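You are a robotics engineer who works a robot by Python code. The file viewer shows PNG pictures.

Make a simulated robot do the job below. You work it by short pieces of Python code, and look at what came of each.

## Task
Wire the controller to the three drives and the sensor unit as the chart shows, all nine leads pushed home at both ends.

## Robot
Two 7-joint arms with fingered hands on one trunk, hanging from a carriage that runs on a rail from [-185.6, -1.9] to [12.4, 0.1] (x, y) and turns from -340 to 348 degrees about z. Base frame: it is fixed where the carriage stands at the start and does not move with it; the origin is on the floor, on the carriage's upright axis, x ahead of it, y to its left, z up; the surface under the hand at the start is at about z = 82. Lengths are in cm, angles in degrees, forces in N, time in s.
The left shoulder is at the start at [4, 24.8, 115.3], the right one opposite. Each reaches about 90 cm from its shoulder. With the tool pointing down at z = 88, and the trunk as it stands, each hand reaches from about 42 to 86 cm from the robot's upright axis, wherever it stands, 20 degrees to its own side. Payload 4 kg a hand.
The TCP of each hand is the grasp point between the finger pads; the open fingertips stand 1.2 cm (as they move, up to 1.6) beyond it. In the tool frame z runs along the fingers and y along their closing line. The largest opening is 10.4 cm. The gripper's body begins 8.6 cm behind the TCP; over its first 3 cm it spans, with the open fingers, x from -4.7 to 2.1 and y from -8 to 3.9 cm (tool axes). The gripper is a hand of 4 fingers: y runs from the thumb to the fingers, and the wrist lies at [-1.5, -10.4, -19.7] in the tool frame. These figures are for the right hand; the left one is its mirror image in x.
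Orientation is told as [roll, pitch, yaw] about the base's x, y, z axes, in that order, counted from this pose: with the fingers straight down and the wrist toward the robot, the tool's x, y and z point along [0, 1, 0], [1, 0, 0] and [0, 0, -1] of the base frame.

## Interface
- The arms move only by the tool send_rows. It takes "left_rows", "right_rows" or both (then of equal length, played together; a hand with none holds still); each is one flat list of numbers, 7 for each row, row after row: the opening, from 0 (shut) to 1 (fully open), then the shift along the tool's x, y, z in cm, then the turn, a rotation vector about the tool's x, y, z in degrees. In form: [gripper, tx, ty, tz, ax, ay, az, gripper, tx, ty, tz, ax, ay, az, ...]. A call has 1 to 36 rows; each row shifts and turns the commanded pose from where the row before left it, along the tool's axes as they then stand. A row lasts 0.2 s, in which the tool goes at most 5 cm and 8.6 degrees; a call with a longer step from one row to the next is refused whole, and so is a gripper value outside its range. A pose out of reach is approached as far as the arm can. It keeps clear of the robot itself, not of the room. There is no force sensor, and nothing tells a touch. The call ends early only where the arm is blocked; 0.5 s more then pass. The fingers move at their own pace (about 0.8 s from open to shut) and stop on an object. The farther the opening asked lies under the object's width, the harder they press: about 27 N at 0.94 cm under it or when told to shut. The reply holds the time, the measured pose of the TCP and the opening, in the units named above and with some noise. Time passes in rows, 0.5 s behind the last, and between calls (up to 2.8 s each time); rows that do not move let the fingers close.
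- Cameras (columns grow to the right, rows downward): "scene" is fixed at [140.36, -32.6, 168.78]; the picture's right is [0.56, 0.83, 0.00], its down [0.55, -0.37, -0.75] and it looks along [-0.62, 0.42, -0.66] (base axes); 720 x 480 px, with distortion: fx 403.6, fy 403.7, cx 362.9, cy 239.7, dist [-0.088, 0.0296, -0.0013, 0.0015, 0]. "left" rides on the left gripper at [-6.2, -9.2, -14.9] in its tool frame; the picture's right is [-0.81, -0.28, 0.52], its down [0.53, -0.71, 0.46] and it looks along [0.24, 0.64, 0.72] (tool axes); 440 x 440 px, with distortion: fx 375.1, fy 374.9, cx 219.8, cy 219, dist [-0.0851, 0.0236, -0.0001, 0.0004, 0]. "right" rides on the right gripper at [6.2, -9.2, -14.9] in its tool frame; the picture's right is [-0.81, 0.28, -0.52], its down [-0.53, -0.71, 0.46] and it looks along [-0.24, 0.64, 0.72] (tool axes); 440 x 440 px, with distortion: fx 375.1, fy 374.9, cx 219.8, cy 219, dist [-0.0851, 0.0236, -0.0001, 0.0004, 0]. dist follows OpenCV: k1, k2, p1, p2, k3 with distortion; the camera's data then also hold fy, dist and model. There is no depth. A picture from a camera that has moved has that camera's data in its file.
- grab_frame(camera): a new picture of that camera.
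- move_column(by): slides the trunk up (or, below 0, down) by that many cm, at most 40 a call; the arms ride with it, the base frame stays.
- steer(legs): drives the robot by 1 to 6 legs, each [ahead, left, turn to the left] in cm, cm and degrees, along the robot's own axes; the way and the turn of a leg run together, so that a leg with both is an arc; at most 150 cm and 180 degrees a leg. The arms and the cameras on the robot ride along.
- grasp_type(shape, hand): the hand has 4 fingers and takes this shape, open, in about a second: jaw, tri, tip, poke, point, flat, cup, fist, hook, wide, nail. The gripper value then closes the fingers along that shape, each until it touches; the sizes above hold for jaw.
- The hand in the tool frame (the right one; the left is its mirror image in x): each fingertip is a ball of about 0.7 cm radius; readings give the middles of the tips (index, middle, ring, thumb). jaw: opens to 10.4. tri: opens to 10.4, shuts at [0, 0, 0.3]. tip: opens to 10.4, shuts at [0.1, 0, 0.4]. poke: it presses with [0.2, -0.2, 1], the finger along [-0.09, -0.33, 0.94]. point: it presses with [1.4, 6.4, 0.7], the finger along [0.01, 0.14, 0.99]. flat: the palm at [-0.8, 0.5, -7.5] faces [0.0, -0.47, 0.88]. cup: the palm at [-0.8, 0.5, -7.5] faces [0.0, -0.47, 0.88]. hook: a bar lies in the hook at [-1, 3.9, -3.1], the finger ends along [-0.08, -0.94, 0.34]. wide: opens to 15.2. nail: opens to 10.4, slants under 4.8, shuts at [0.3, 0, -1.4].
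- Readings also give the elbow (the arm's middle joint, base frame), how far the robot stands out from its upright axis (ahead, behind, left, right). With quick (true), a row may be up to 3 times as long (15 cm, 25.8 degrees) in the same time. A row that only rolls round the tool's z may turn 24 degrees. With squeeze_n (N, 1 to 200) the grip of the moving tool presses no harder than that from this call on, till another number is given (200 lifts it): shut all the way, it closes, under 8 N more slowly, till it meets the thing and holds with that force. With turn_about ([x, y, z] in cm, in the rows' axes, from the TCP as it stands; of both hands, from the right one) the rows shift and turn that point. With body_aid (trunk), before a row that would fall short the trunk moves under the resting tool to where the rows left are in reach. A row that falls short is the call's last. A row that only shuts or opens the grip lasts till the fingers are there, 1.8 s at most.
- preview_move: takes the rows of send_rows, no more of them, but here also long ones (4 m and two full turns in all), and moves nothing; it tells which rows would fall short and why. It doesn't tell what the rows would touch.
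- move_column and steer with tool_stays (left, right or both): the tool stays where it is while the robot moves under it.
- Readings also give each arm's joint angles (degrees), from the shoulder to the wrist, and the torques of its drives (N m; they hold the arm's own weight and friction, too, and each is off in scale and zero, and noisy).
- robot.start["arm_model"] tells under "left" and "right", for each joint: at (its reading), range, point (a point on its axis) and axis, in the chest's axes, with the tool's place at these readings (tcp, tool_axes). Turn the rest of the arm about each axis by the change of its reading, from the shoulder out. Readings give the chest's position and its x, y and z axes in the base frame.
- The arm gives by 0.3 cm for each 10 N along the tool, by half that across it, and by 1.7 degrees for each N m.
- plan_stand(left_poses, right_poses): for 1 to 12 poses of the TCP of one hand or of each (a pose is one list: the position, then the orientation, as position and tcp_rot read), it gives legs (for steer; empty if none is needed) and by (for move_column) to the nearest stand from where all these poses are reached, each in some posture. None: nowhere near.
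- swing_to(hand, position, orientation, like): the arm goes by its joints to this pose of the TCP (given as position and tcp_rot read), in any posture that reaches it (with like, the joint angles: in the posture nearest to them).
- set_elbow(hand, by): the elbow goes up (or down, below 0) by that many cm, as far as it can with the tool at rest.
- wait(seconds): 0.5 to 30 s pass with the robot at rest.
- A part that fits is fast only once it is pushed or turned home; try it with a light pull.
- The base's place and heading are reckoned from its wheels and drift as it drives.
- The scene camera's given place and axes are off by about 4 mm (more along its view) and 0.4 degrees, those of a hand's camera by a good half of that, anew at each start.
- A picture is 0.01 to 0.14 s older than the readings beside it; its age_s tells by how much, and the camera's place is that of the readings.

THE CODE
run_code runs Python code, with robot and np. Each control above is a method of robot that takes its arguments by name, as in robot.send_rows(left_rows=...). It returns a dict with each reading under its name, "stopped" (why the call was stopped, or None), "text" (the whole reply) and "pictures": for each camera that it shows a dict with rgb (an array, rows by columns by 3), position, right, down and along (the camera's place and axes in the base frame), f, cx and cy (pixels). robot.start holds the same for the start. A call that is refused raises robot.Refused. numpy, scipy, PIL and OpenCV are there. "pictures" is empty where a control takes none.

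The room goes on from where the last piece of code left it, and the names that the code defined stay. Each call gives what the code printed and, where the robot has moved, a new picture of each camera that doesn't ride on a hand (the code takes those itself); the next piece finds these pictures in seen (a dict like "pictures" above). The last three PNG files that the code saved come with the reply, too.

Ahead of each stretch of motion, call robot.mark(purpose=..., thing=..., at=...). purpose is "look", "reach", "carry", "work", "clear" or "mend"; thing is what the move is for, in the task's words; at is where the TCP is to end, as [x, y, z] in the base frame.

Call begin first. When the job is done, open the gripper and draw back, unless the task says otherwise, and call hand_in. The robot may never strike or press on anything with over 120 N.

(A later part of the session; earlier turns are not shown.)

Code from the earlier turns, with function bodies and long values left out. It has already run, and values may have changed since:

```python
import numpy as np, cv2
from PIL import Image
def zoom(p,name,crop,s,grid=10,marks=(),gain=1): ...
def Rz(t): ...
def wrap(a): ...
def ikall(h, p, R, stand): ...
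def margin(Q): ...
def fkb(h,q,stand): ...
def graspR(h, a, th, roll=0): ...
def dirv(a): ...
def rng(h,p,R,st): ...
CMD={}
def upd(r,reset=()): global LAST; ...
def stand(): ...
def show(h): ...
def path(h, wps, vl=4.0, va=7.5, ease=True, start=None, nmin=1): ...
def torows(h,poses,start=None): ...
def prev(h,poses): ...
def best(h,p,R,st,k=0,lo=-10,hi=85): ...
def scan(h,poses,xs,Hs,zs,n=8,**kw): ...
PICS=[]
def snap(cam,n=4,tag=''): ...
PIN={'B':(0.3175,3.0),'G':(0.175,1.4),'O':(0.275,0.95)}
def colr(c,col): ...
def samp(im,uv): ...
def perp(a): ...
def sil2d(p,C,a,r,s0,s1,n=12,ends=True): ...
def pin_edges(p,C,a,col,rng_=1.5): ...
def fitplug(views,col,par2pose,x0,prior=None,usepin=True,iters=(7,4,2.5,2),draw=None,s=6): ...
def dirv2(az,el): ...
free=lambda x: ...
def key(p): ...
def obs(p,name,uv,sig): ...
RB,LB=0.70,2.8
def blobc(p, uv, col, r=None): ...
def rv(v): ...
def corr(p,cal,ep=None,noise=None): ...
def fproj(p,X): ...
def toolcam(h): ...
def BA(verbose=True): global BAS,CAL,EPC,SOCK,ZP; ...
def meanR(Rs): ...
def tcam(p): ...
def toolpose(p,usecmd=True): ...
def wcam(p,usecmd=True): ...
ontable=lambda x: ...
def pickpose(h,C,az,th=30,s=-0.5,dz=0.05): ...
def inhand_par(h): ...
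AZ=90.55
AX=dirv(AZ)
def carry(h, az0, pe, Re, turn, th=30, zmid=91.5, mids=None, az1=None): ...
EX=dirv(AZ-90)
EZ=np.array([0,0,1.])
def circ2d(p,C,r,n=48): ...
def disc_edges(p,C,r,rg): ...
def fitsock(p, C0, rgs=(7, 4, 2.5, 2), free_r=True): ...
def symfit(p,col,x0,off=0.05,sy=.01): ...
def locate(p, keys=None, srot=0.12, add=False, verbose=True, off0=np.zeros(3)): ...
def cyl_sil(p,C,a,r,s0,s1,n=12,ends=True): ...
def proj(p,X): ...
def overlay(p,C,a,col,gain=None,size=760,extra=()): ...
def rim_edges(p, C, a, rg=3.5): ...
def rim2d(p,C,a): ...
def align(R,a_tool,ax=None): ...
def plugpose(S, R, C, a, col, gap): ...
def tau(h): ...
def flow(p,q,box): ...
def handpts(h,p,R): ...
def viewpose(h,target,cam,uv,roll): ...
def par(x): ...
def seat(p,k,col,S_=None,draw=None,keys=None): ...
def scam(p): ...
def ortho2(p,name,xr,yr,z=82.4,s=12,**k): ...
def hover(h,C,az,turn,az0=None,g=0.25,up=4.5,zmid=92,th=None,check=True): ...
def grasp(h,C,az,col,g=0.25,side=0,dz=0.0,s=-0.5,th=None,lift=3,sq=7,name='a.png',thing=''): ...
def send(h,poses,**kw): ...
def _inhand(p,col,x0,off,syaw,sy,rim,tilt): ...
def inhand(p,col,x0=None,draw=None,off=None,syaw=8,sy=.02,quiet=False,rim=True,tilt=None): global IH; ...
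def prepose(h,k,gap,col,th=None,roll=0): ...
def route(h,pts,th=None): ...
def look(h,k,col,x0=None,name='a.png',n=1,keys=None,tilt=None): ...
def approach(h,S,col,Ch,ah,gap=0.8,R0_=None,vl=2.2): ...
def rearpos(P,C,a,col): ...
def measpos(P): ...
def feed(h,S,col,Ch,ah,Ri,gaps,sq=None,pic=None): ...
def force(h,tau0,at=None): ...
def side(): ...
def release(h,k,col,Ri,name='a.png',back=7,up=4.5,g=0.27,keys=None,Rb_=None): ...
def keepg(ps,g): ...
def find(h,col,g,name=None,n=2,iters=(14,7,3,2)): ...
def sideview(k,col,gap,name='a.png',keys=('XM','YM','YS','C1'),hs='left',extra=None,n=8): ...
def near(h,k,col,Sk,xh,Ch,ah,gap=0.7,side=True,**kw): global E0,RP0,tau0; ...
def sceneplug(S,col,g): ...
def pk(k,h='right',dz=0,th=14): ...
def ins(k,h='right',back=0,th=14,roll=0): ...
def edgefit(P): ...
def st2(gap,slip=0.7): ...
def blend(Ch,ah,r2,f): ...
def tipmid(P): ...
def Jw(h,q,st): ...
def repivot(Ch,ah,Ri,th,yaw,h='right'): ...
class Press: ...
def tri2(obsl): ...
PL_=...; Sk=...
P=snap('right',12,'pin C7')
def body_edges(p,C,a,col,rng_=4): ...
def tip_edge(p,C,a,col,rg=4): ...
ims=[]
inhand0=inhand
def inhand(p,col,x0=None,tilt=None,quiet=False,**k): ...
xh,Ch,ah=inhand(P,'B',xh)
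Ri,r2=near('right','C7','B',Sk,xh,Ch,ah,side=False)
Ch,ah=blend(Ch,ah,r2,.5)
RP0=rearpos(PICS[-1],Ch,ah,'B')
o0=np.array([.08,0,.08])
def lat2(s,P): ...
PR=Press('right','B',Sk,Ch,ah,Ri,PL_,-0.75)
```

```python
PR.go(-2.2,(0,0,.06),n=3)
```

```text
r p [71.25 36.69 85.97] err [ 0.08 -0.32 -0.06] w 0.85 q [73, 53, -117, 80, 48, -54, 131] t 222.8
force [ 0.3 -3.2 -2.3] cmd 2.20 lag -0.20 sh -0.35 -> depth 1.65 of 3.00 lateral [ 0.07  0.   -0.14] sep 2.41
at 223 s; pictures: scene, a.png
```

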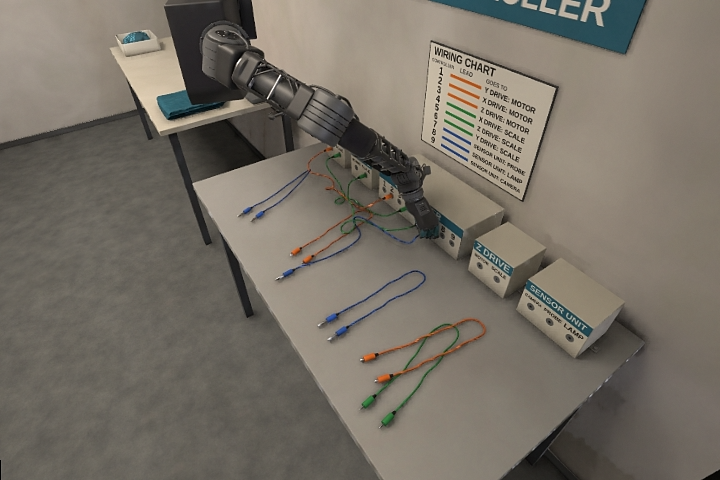

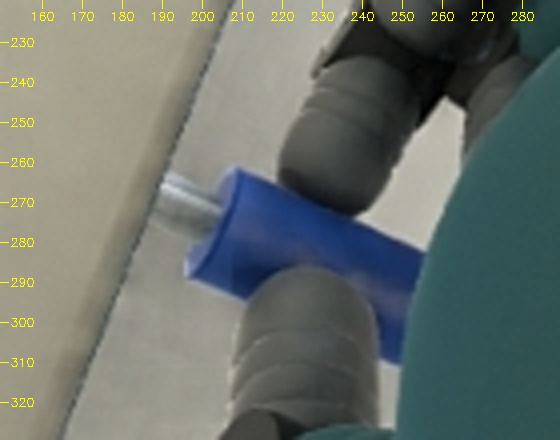

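```python
P=snap('right',6,'C7 half');r=inhand(P,'B',[-0.05,-0.05,-.7,4,0]);t,R=toolpose(P,False);aw=R@r[2]
print('C-S',t+R@r[1]-PR.Sm,'az %.1f el %.1f'%(np.degrees(np.arctan2(aw[1],aw[0])),np.degrees(np.arcsin(aw[2]))),'tip-S',t+R@(r[1]+4.4*r[2])-PR.Sm,P['tips'][[0,3]].ravel())
Image.fromarray(np.hstack([overlay(tcam(P),*IH['app'],'B'),cv2.resize(P['rgb'],(532,532))[:overlay(tcam(P),*IH['app'],'B').shape[0]]])).save('a.png') if overlay(tcam(P),*IH['app'],'B').shape[0]<=532 else Image.fromarray(overlay(tcam(P),*IH['app'],'B')).save('a.png')
L=sideview('C7','B',-1.15,name='b.png',keys=('YM','C1'),n=20)
zoom(P,'c.png',(170,230,270,330),9,gain=2)
```

```text
(raw face -21.0 rim 0) inhand [-0.08 -0.1  -0.92 35.54 14.28  0.06  1.54] face -21.0 sd 0.2 n 36 rim 0 tip 0 mad 0.27 alts [(np.float64(-21.0), np.float64(2.35))] pin [3.39 0.99 1.56] sep 2.41 d 0.50
C-S [ 0.02 -3.16 -0.12] az 77.0 el -28.7 tip-S [ 0.89  0.6  -2.24] [ 0.29  1.07 -1.22  0.13 -1.34 -1.47]
px per mm 0.41
at 223 s; pictures: a.png, b.png, c.png
```

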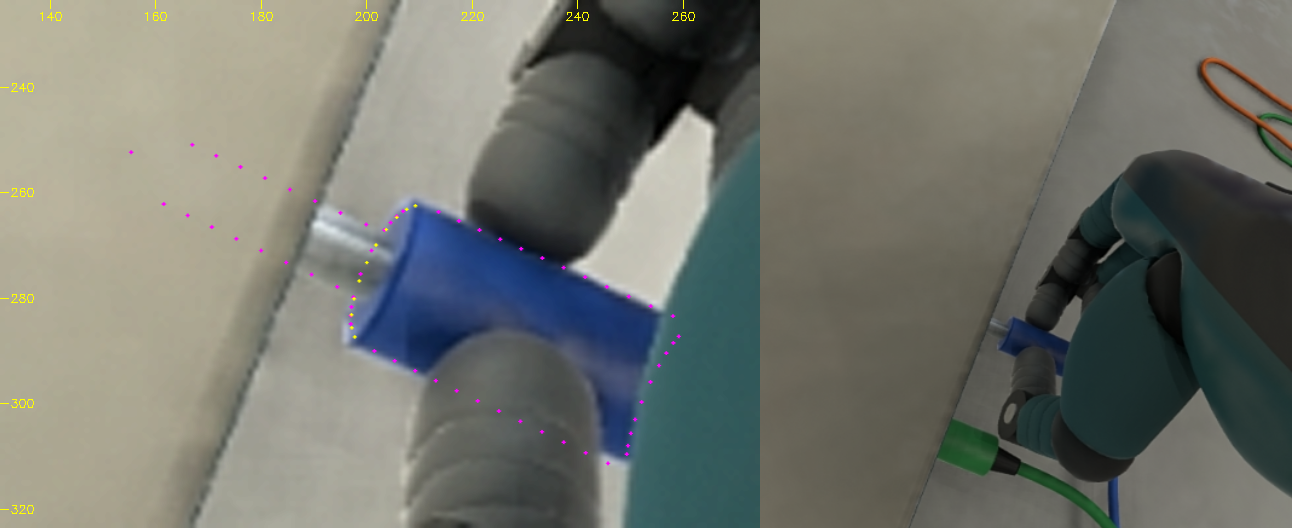

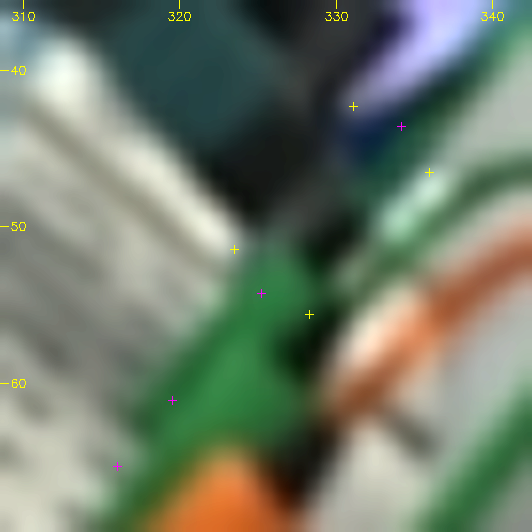

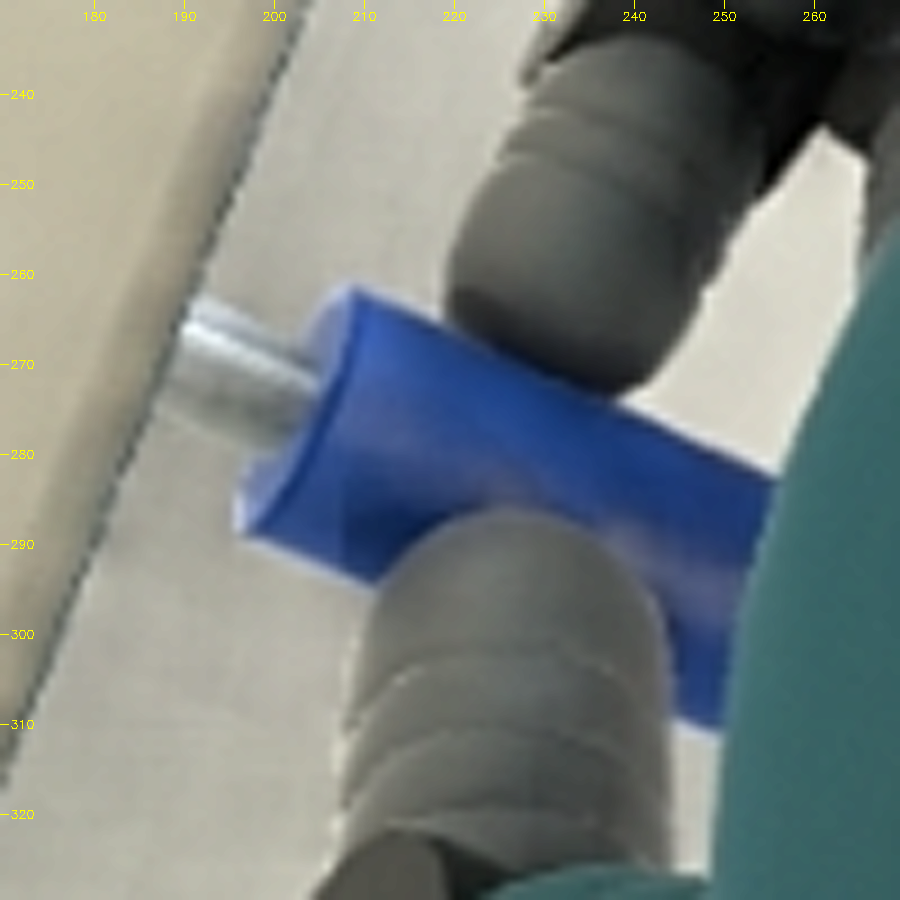

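```python
r=inhand(P,'B',[-0.05,-0.05,-.7,4,0],tilt=12.5);t,R=toolpose(P,False);aw=R@r[2];Cw=t+R@r[1]
print('C-S',Cw-PR.Sm,'az %.1f el %.1f'%(np.degrees(np.arctan2(aw[1],aw[0])),np.degrees(np.arcsin(aw[2]))),'tip-S',Cw+4.4*aw-PR.Sm)
Image.fromarray(overlay(tcam(P),*IH['app'],'B')).save('a.png')
```

```text
inhand [-0.1  -0.   -0.79  6.91 -3.88 -0.14  2.24] face 12.4 sd 0.2 n 47 rim 1 tip 0 mad 0.26 alts [(np.float64(12.4), np.float64(3.14))] pin [ 4.26 -0.3  -0.26] sep 2.41 d 0.59
C-S [ 0.1  -3.16 -0.26] az 92.1 el 1.7 tip-S [-0.06  1.24 -0.13]
at 223 s; pictures: a.png
```

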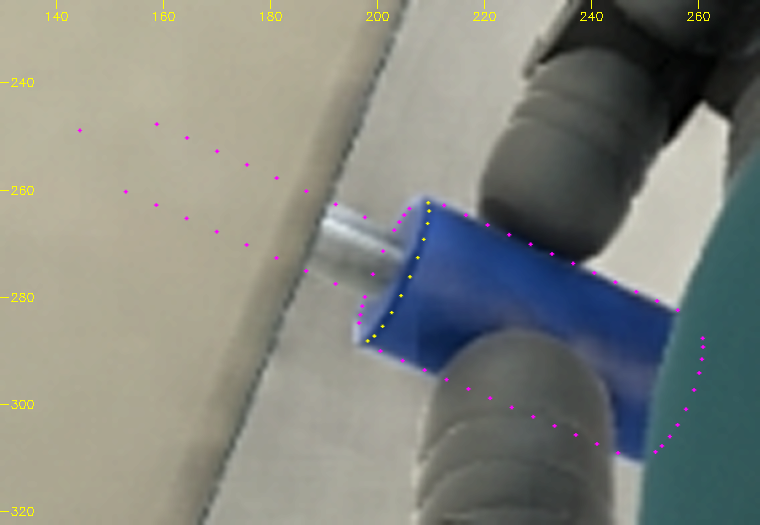

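```python
Rn=graspR('right',AX,13,12);Tm=np.array([0.3,-0.02,-1.42]);Tw=Sk+np.array([0.1,-4.0,-0.2]);pn=Tw-Rn@Tm
robot.mark(purpose='mend',thing='blue lead 7, plug half in socket 7',at=pn.tolist())
p0,R0_=CMD['right'];send('right',[(p0-[0,.15,0],R0_,0.17)]+keepg(path('right',[(pn,Rn,0.17)],start=(p0-[0,.15,0],R0_),vl=.7,va=3),0.17))
P=snap('right',3,'C7 free');t,R=toolpose(P,False);w=wcam(P,False)
def parS(x):
    a=dirv2(AZ+x[1],x[2]);return PR.Sm+x[0]*AX*0.5+(x[0]*0.5-4.4)*a+x[3]*EX+x[4]*EZ,a
x,Cw,aw,info=fitplug([w],'B',parS,np.array([1.24,1,4,0,0]),prior=lambda x:np.repeat(np.r_[(x[2]-4)/2,x[3]/.06,x[4]/.06]*.06,9),usepin=False,iters=(7,4,2.5,2));print(x,Cw-PR.Sm,info,'tipmid',tipmid(P)-PR.Sm)
Image.fromarray(overlay(w,Cw,aw,'B')).save('a.png');L=sideview('C7','B',-1.24,name='b.png',keys=('YM','C1'),n=12)
```

```text
r p [71.09 35.77 85.37] err [ 0.07 -0.06  0.04] w 1.7 q [71, 57, -117, 83, 44, -48, 133] t 224.1
[ 1.09  3.59  7.63 -0.04 -0.24] [ 0.23 -3.27 -0.75] n 43 mad 0.28 mean -0.09 tipmid [ 0.25 -3.95 -0.21]
px per mm 0.41
at 225 s; pictures: scene, a.png, b.png
```

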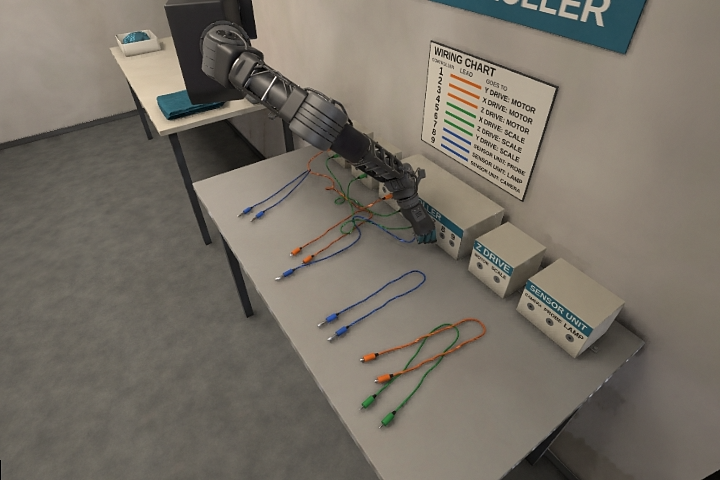

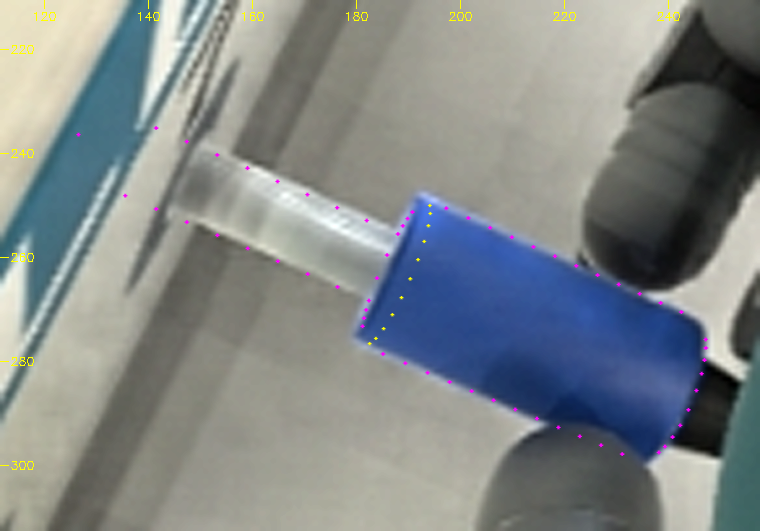

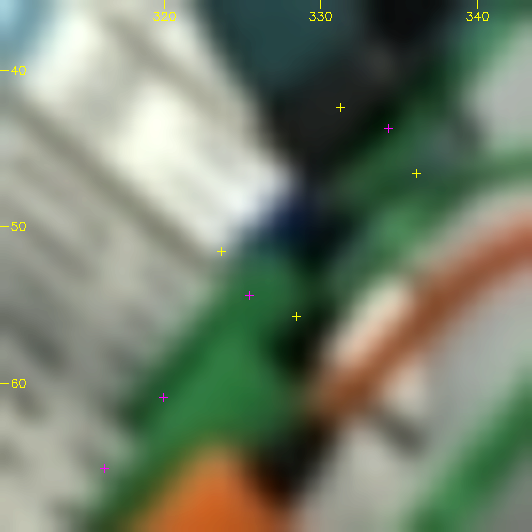

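```python
pn2=pn+[-.15,0,0];send('right',[(pn2,Rn,0.17),(pn2,Rn,0)],squeeze_n=200)
robot.mark(purpose='work',thing='blue lead 7, plug into controller socket 7',at=(pn+AX*1.9).tolist())
P=snap('right',2,'regrip');ah=Rn.T@AX;xh,C2,a2=inhand(P,'B',[1.0,-.05,-1.2,11,0]);print(P['tips'][[0,3]].ravel(),tipmid(P)-PR.Sm)
Image.fromarray(overlay(tcam(P),*IH['app'],'B')).save('a.png')
```

```text
r p [70.89 35.76 85.34] err [ 0.02 -0.07  0.01] w 0.79 q [71, 57, -117, 83, 44, -48, 134] t 226.1
(raw face 3.1 rim 1) inhand [ 1.02  0.06 -1.45 13.28 -2.23 -0.39  1.13] face 3.2 sd 0.2 n 54 rim 1 tip 0 mad 0.23 alts [(np.float64(3.2), np.float64(1.24))] pin [ 5.3  -0.11 -0.44] sep 2.08 d -0.16
[ 0.33  1.02 -1.32  0.26 -1.06 -1.59] [ 0.04 -3.88 -0.19]
at 226 s; pictures: scene, a.png
```

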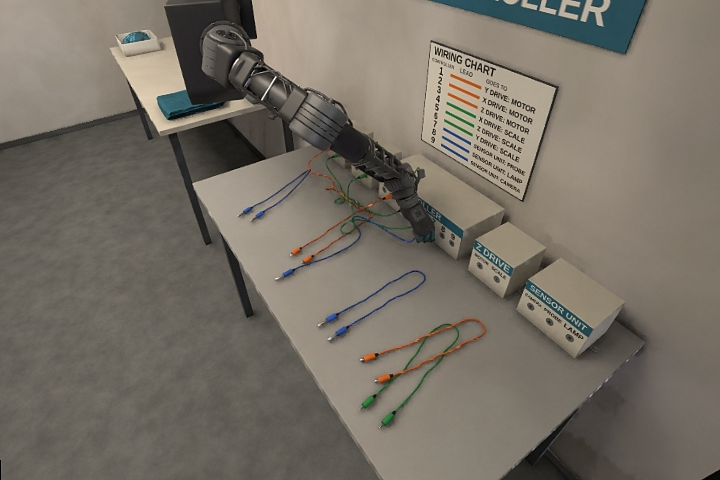

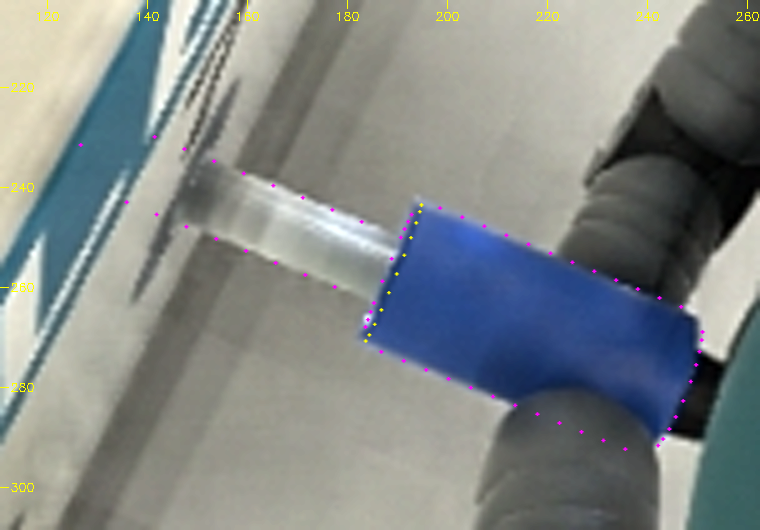

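```python
def rebase(PR,Ch,Ri,zt,P):
    global RP0
    ah=Ri.T@AX;e=CMD[PR.h][0]-plugpose(PR.Sk,Ri,Ch,ah,PR.col,0);PR.g=-(e@AX);PR.o=e-(e@AX)*AX;PR.Ch,PR.ah,PR.Ri,PR.zt,PR.slip,PR.lag=Ch,ah,Ri,zt,0,0;RP0=rearpos(P,Ch,ah,PR.col);PR.e=PR.lat(P);print('gap',PR.g,'o',PR.o,'e',PR.e,RP0)
rebase(PR,C2,Rn,-.16,P)
PR.go(-4.0,np.array([-.08,0,.22])-PR.e,n=5)
```

```text
gap -1.091362568595215 o [ 0.03  0.   -0.03] e [ 0.04  0.   -0.03] 0.019999999999999463
r p [70.64 37.18 84.72] err [-0.08 -1.56 -0.86] w 0.11 q [70, 53, -115, 79, 47, -48, 132] t 227.6
force [ -1.1 -15.3 -10.9] cmd 4.00 lag -1.41 sh -0.40 -> depth 2.19 of 3.00 lateral [-0.25  0.   -0.62] sep 1.52
at 228 s; pictures: scene, a.png
```

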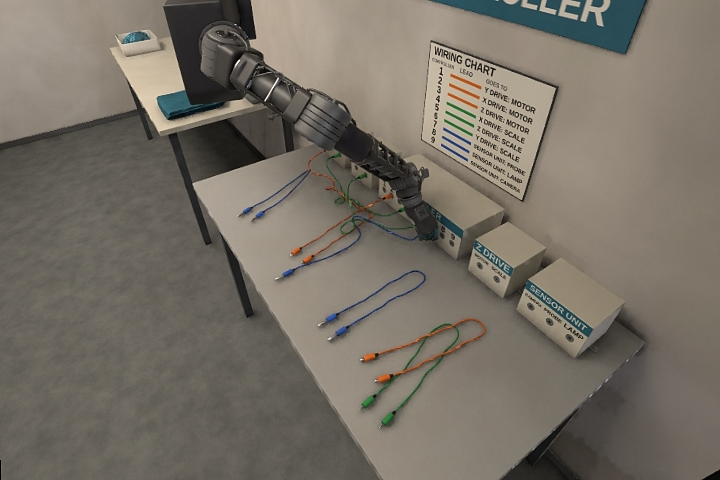

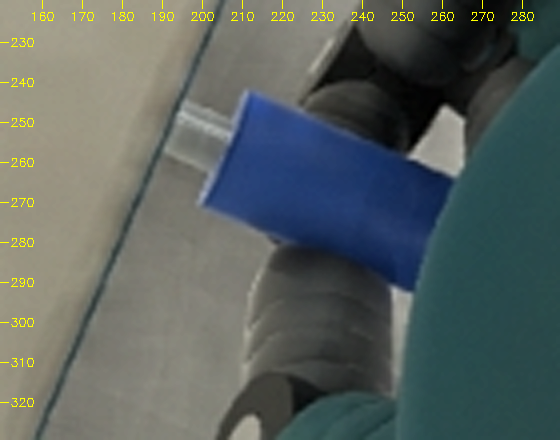

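```python
pm=measpos(PICS[-1])+[0.0,0.1,0.1];Tw=Sk+np.array([0.05,-4.85,0.05]);pn=Tw-Rn@Tm
robot.mark(purpose='mend',thing='blue lead 7, plug half in socket 7',at=pn.tolist())
send('right',[(pm,Rn,0.0),(pm,Rn,0.19),(pm,Rn,0.19)]+keepg(path('right',[(pn,Rn,0.19)],start=(pm,Rn),vl=.8,va=3),0.19))
P=snap('right',3,'C7 free');w=wcam(P,False)
x,Cw,aw,info=fitplug([w],'B',parS,np.array([1.75,0,1,0,0]),prior=lambda x:np.repeat(np.r_[(x[2]-1)/.5,x[3]/.02,x[4]/.02]*.06,9),usepin=False,iters=(9,4,2.5,2));print(x,Cw-PR.Sm,info,'tipmid',tipmid(P)-PR.Sm)
Image.fromarray(overlay(w,Cw,aw,'B')).save('a.png')
```

```text
r p [71.09 34.89 85.43] err [ 0.12 -0.09 -0.15] w 2.14 q [71, 58, -117, 85, 44, -48, 134] t 230.3
[ 2.01  0.21  2.02 -0.03 -0.04] [ 0.   -2.39 -0.16] n 44 mad 0.15 mean -0.14 tipmid [ 0.36 -4.74 -0.13]
at 230 s; pictures: scene, a.png
```

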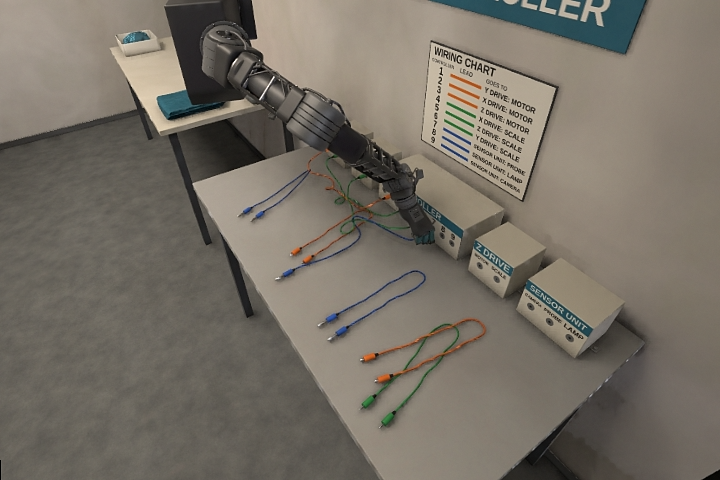

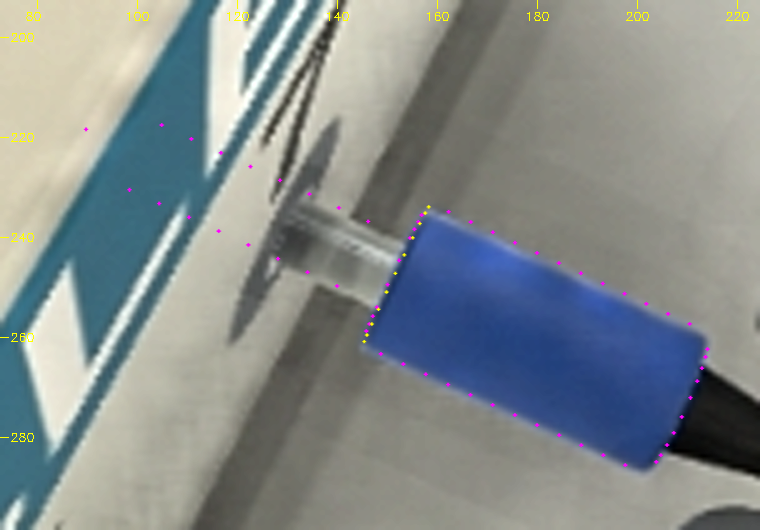

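```python
pn2=pn+[-.2,.28,.2];robot.mark(purpose='work',thing='blue lead 7, plug into controller socket 7',at=(pn2+AX*1.1).tolist())
send('right',[(pn2,Rn,0.19),(pn2,Rn,0)],squeeze_n=12);tau1=tau('right');P=snap('right',1,'boot');print(P['tips'][[0,3]].ravel(),tipmid(P)-PR.Sm);m0=measpos(P)
pe_=pn2+AX*2.1+[-.08,0,.25];send('right',[(pn2+(pe_-pn2)*f,Rn,0) for f in(.25,.5,.75,1)]);force('right',tau1)
P=snap('right',2,'boot');print(P['tips'][[0,3]].ravel(),tipmid(P)-PR.Sm,'moved',measpos(P)-m0);zoom(P,'a.png',(130,200,290,330),4,gain=1.6)
L=sideview('C7','B',-3,name='b.png',keys=('YM','C1'),n=8)
```

```text
r p [71.09 35.05 85.77] err [ 0.32 -0.21 -0.01] w 0.12 q [71, 58, -117, 85, 44, -49, 134] t 232.8
[ 0.41  0.64 -1.35  0.3  -0.99 -1.51] [ 0.   -4.55  0.28]
r p [70.87 36.31 85.81] err [ 0.2  -1.05 -0.22] w 0.12 q [71, 56, -116, 82, 46, -49, 132] t 233.9
force [  0.  -10.5  -1.6] [ 0.43  0.75 -1.33  0.17 -1.05 -1.5 ] [-0.07 -3.36  0.26] moved [-0.09  1.24  0.01]
px per mm 0.41
at 234 s; pictures: scene, a.png, b.png
```

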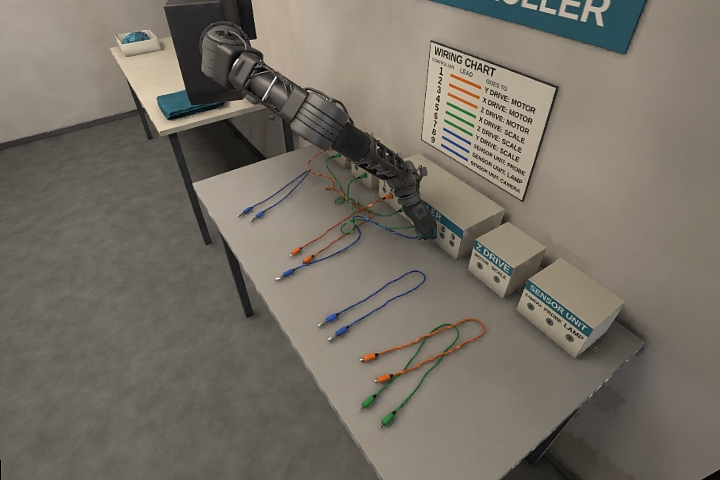

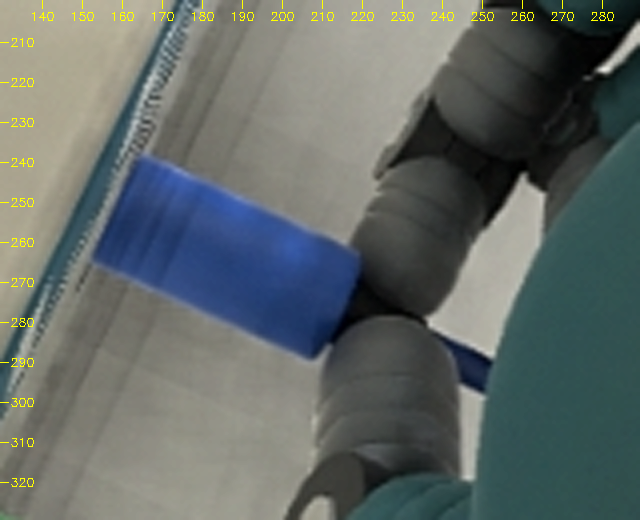

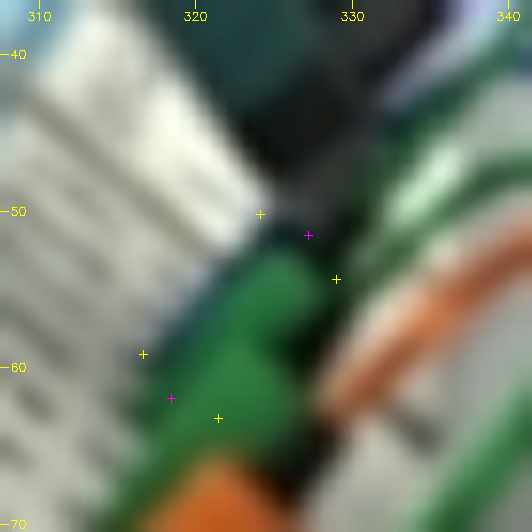

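```python
send('right',[(pe_+AX*.5+[-.04,0,.12],Rn,0)],squeeze_n=200);force('right',tau1);P=snap('right',1,'boot');print(tipmid(P)-PR.Sm,P['tips'][[0,3]].ravel())
pp_=pn2+AX*.65+[0,0,-.08];send('right',[((pe_+pp_)/2,Rn,0),(pp_,Rn,0)]);force('right',tau1);P=snap('right',2,'boot');print(tipmid(P)-PR.Sm,P['tips'][[0,3]].ravel());zoom(P,'a.png',(130,200,290,330),4,gain=1.6)
```

```text
r p [70.99 36.24 85.62] err [ 0.36 -1.62 -0.53] w 0.0 q [71, 56, -116, 82, 46, -49, 132] t 234.6
force [ -0.4 -16.1  -2.8] [ 0.1  -3.38  0.17] [ 0.41  0.62 -1.34  0.15 -0.82 -1.57]
r p [70.87 36.04 85.83] err [0.11 0.13 0.13] w 0.0 q [72, 57, -117, 84, 45, -48, 134] t 235.5
force [ 2.   5.4 -2.2] [-0.07 -3.59  0.24] [ 0.41  0.62 -1.34  0.14 -0.86 -1.52]
at 235 s; pictures: scene, a.png
```

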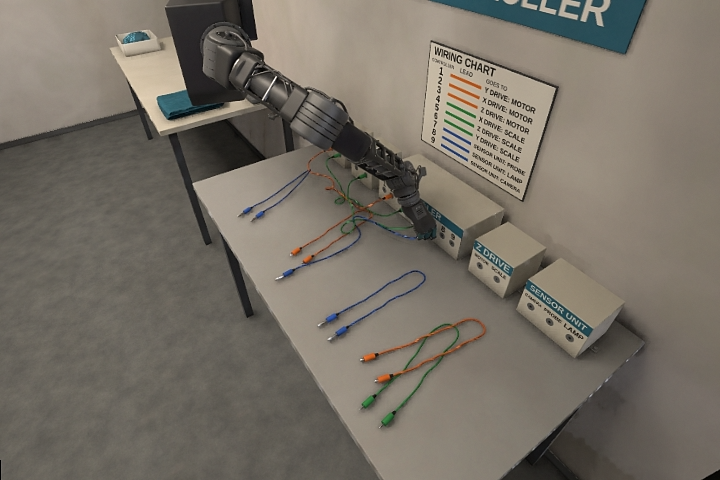

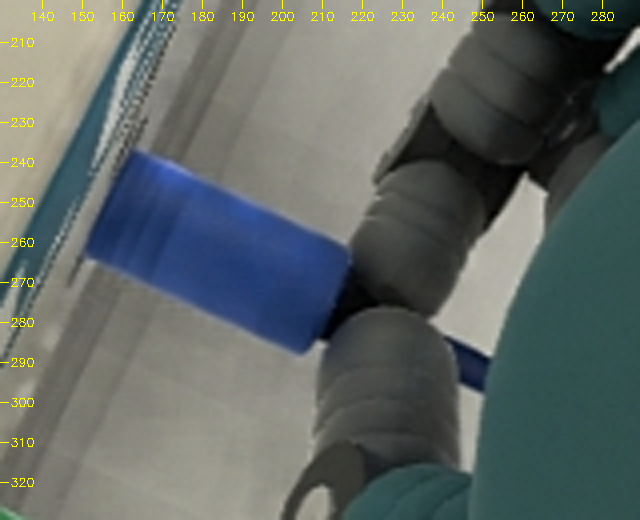

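```python
P=release('right','C7','B',Rn,g=0.17,back=5.5)
S2=snap('scene',16,'after C7');ortho2(S2,'b.png',(30,130),(-14,42),s=12)
X=sceneplug(S2,'B',[85.9,-3.3]);X1=sceneplug(S2,'B',[80.8,-3.4])
```

```text
r p [70.84 30.46 90.32] err [ 0.08 -0.08  0.12] w 1.9 q [72, 69, -119, 104, 19, -60, 152] t 238.0
seat C7 gap -0.10 [ 3.65  6.73  0.   -0.05] n 44 mad 0.32 mean -0.11
scene [86.01 -3.21 82.56]
scene [80.92 -3.26 82.56]
at 238 s; pictures: scene, a.png, b.png
```

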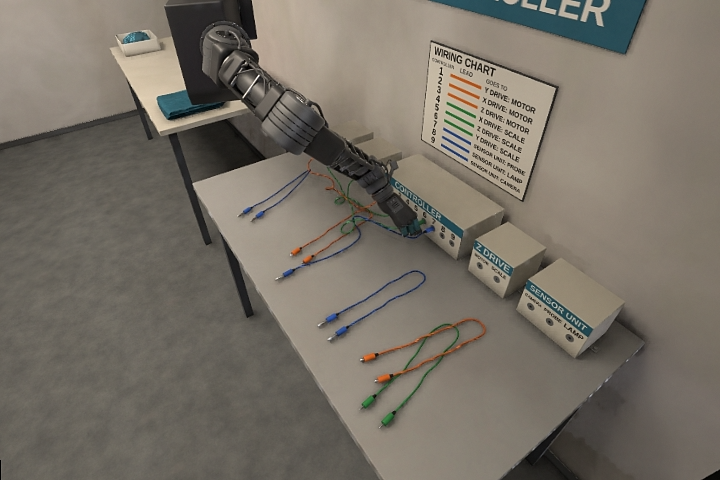

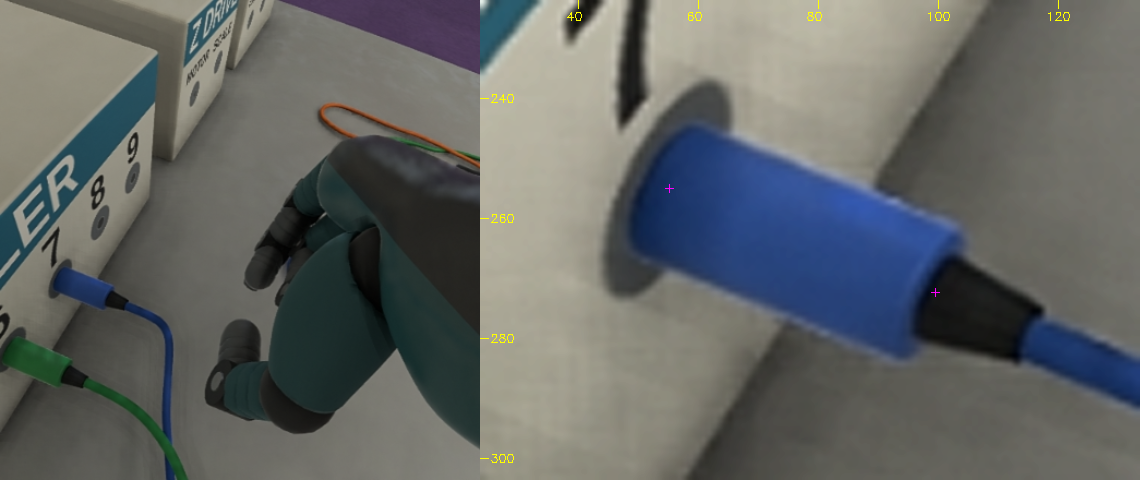

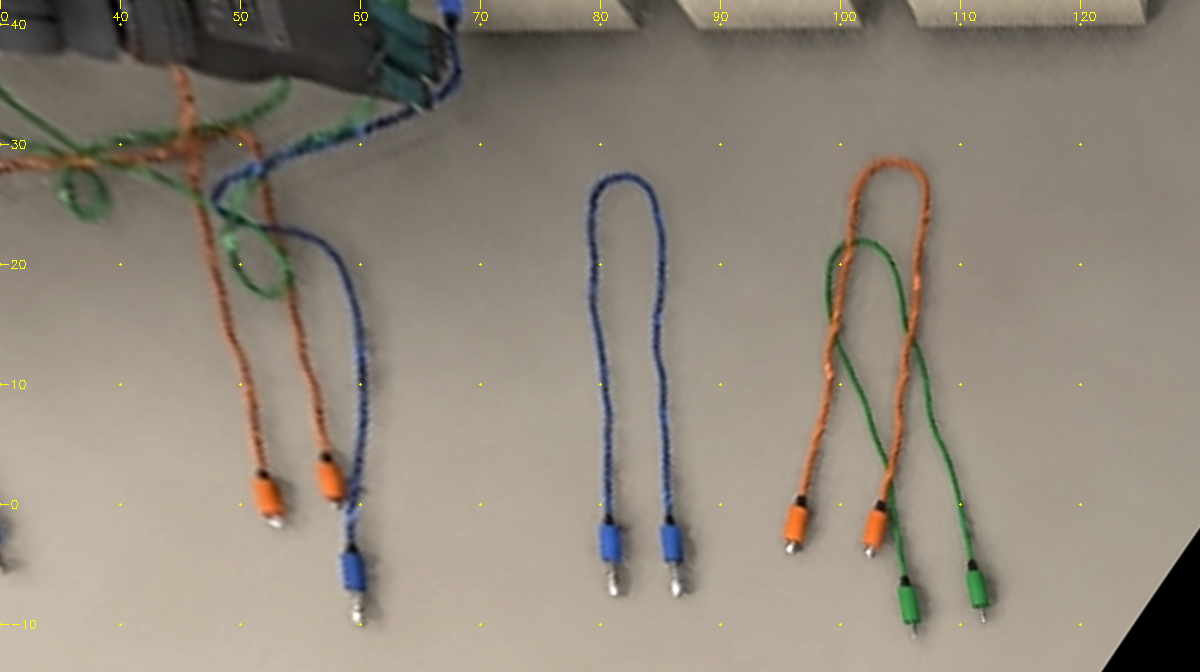

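```python
robot.mark(purpose='reach',thing='blue lead 8, first plug',at=[X[0],X[1],81.2])
ok=hover('right',X,-87,+1,up=13.2,zmid=96,g=0.23)
if ok:
    upd(robot.move_column(by=-10,tool_stays='left'),['left','right']);show('left');show('right');print(stand())
    C_,az,n=find('right','B',[X[0],X[1],-87],'b.png')
```

```text
preview: 26 every row is in reach
r p [86.09 -2.94 94.27] err [ 0.16 -0.09 -0.08] w 2.36 q [26, 77, -58, 45, 110, -99, -149] t 246.1
left p [-5.79 39.4  88.69] rot [20.6, -35.0, 6.2] w 4.09 q [-66.0, 57.1, 18.9, 121.3, -16.5, 30.0, 34.5] elbow [-40.49, 8.22, 118.68] t 248.5
right p [86.01 -3.04 84.19] rot [14.0, 0.1, -177.0] w 2.36 q [25.5, 76.7, -56.7, 44.7, 109.9, -98.9, -148.9] elbow [68.12, -9.3, 119.8] t 248.5
(12.1, 0.07, np.float64(70.46334506187162), 128.07)
plug [ 85.81  -3.25 -83.52] n 40 mad 0.12 mean -0.10
at 248 s; pictures: scene, b.png
```

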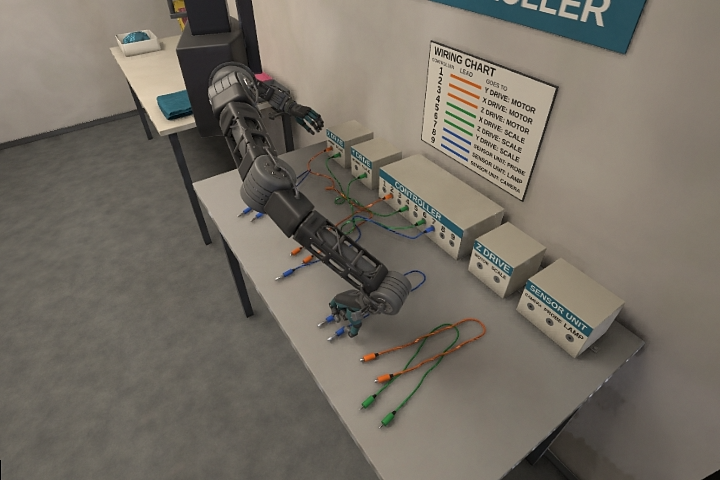

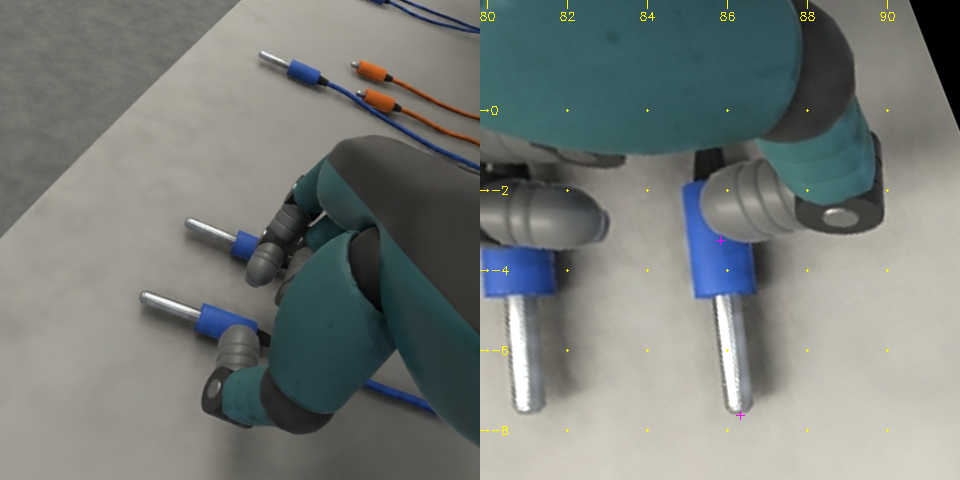

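```python
xh,Ch,ah=grasp('right',C_,az,'B',g=0.23,dz=-0.03,s=-.65,lift=3,thing='blue lead 8, first plug')
pe,Re=prepose('right','C8',4,'B',13,roll=10)
ps=path('right',route('right',[((84,-1,90),-120),((81,6,93),-165),((78,15,93),-215),((76,24,89),-255)])+[(pe,Re,None)]);prev('right',ps)
```

```text
r p [85.57 -2.77 81.17] err [-0.12 -0.03  0.05] w 2.4 q [26, 72, -57, 41, 106, -98, -152] t 249.5
down [ 0.33  1.89 -1.42  0.25 -1.99 -1.62] [ 6.01 14.88  4.33 -1.83  0.28 -0.13 -0.08]
r p [85.7  -2.69 81.37] err [0.01 0.05 0.25] w 1.35 q [26, 72, -57, 41, 106, -98, -153] t 250.2
r p [85.67 -2.62 84.27] err [-0.02  0.12  0.15] w 0.87 q [25, 77, -56, 48, 108, -99, -150] t 251.6
(raw face 3.7 rim 1) inhand [ 0.81 -0.03 -0.94 12.25 -1.29 -0.2   0.47] face 3.7 sd 0.2 n 64 rim 1 tip 1 mad 0.10 alts [(np.float64(3.7), np.float64(0.41))] pin [ 5.11 -0.13 -0.  ] sep 2.58 d 0.34
preview: 27 every row is in reach
at 252 s; pictures: scene, a.png
```

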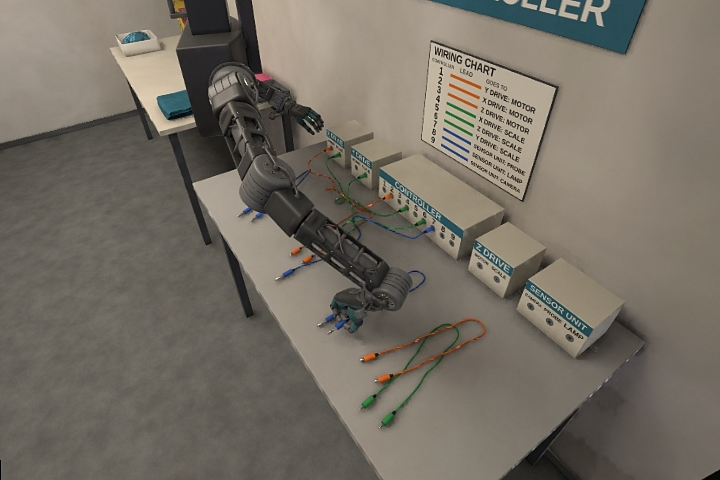

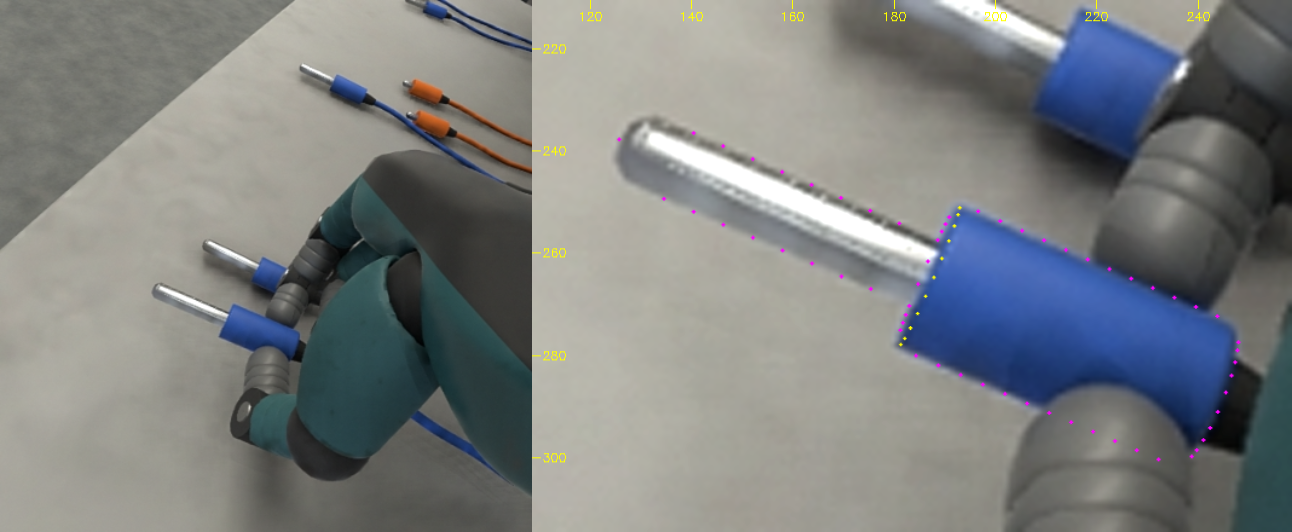

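```python
robot.mark(purpose='carry',thing='blue lead 8, first plug to controller socket 8',at=pe.tolist())
send('right',ps,squeeze_n=10)
(xh,Ch,ah),Sk=look('right','C8','B',xh,n=4);PL_=PICS[-1];print('err',measpos(PL_)-PL_['cmd'][0],PL_['tips'][[0,3]].ravel())
t,R=toolpose(PL_);Cw=t+R@Ch;aw=R@ah;print(Cw,aw)
L=snap('left',12,'side C8');w=wcam(L);c=proj(w,Cw+aw*2).round().astype(int)
zoom(L,'b.png',(c[0]-16,max(0,c[1]-16),c[0]+16,max(0,c[1]-16)+32),20,grid=5,gain=1.7,marks=list(proj(w,[Cw+aw*s for s in(-1.4,1.4,4.4)])))
```

```text
r p [75.44 31.22 86.2 ] err [-0.09  0.2   0.29] w 0.88 q [1, 39, 2, 100, 16, -82, 79] t 258.5
(raw face 5.1 rim 1) inhand [ 0.81 -0.11 -0.99 11.99 -1.02 -0.43  0.57] face 3.8 sd 0.2 n 51 rim 1 tip 1 mad 0.18 alts [(np.float64(3.8), np.float64(0.99))] pin [ 5.12 -0.19 -0.08] sep 2.42 d 0.33
locate {'C8': (1.156, 48), 'C9': (1.149, 48), 'ZM': (1.137, 48)} off [ 0.01 -0.26 -0.09] +- [0.03 0.04 0.07] rot [ 0.01 -0.14 -0.07] cost 2.9
C8 [75.57 39.61 86.64]
err [-0.12  0.12  0.28] [ 0.32  1.   -1.43  0.27 -1.42 -1.46]
[75.61 31.59 87.06] [-0.03  1.    0.02]
at 259 s; pictures: scene, a.png, b.png
```

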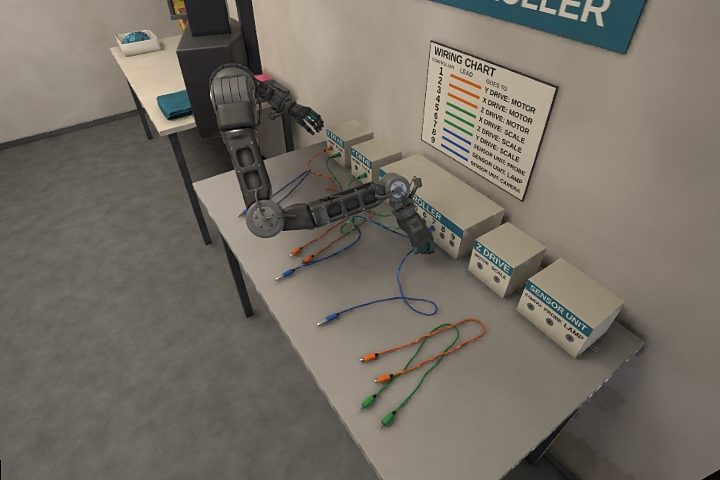

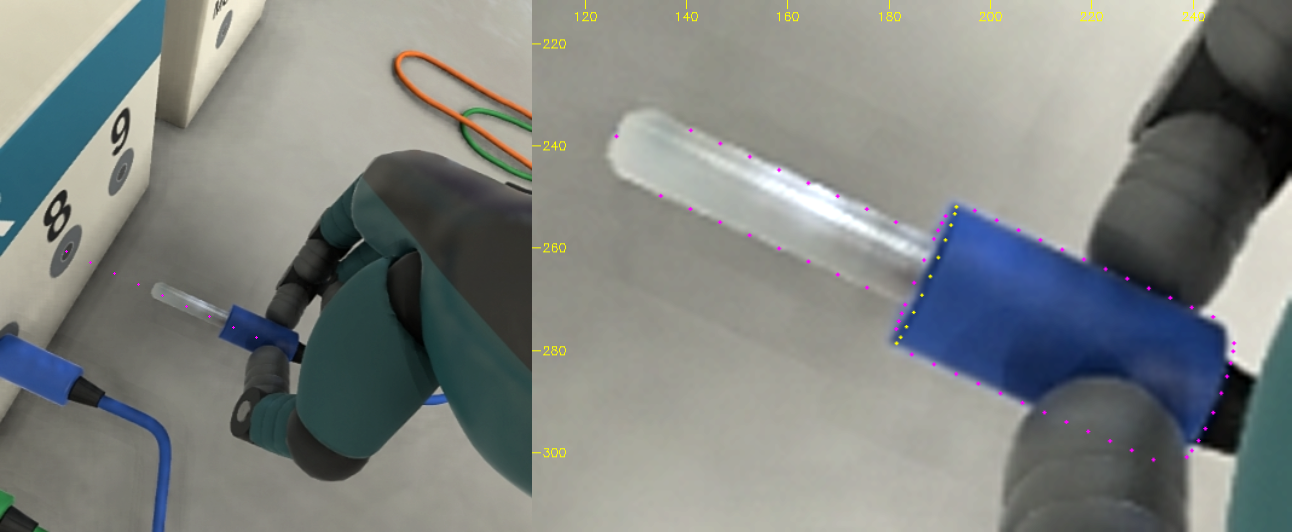

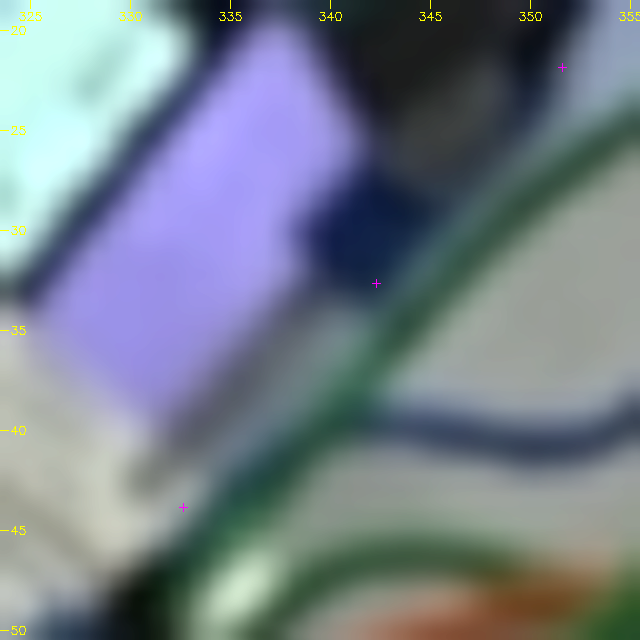

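```python
xh,Ch,ah=inhand(PL_,'B',xh,tilt=5.3)
PICS.append(PL_)
robot.mark(purpose='work',thing='blue lead 8, plug into controller socket 8',at=plugpose(Sk,CMD['right'][1],Ch,ah,'B',-3).tolist())
Ri,r2=near('right','C8','B',Sk,xh,Ch,ah,side=False);PN=PICS[-1]
print(locate(PN,['C8','C9','ZM','ZS'],off0=Sk-SOCK['C8']) is None)
```

```text
inhand [ 0.82 -0.12 -1.   10.72 -1.71 -0.44  0.49] face 5.3 sd 0.2 n 51 rim 1 tip 1 mad 0.13 alts [(np.float64(5.3), np.float64(0.89))] pin [ 5.15 -0.25 -0.18] sep 2.42 d 0.34
r p [75.48 33.9  85.65] err [-0.04  0.02  0.14] w 0.87 q [9, 38, -3, 94, 14, -84, 80] t 259.5
(raw face 4.4 rim 1) inhand [ 0.8  -0.1  -0.97 12.4  -0.36 -0.29  0.88] face 3.2 sd 0.2 n 47 rim 1 tip 0 mad 0.21 alts [(np.float64(3.2), np.float64(1.05))] pin [ 5.1  -0.13 -0.02] sep 2.42 d 0.36
err look [-0.12  0.12  0.28] near [-0.08  0.    0.19] pin moved (base) [ 0.08 -0.02 -0.18]
no sockets
True
at 260 s; pictures: scene, a.png
```

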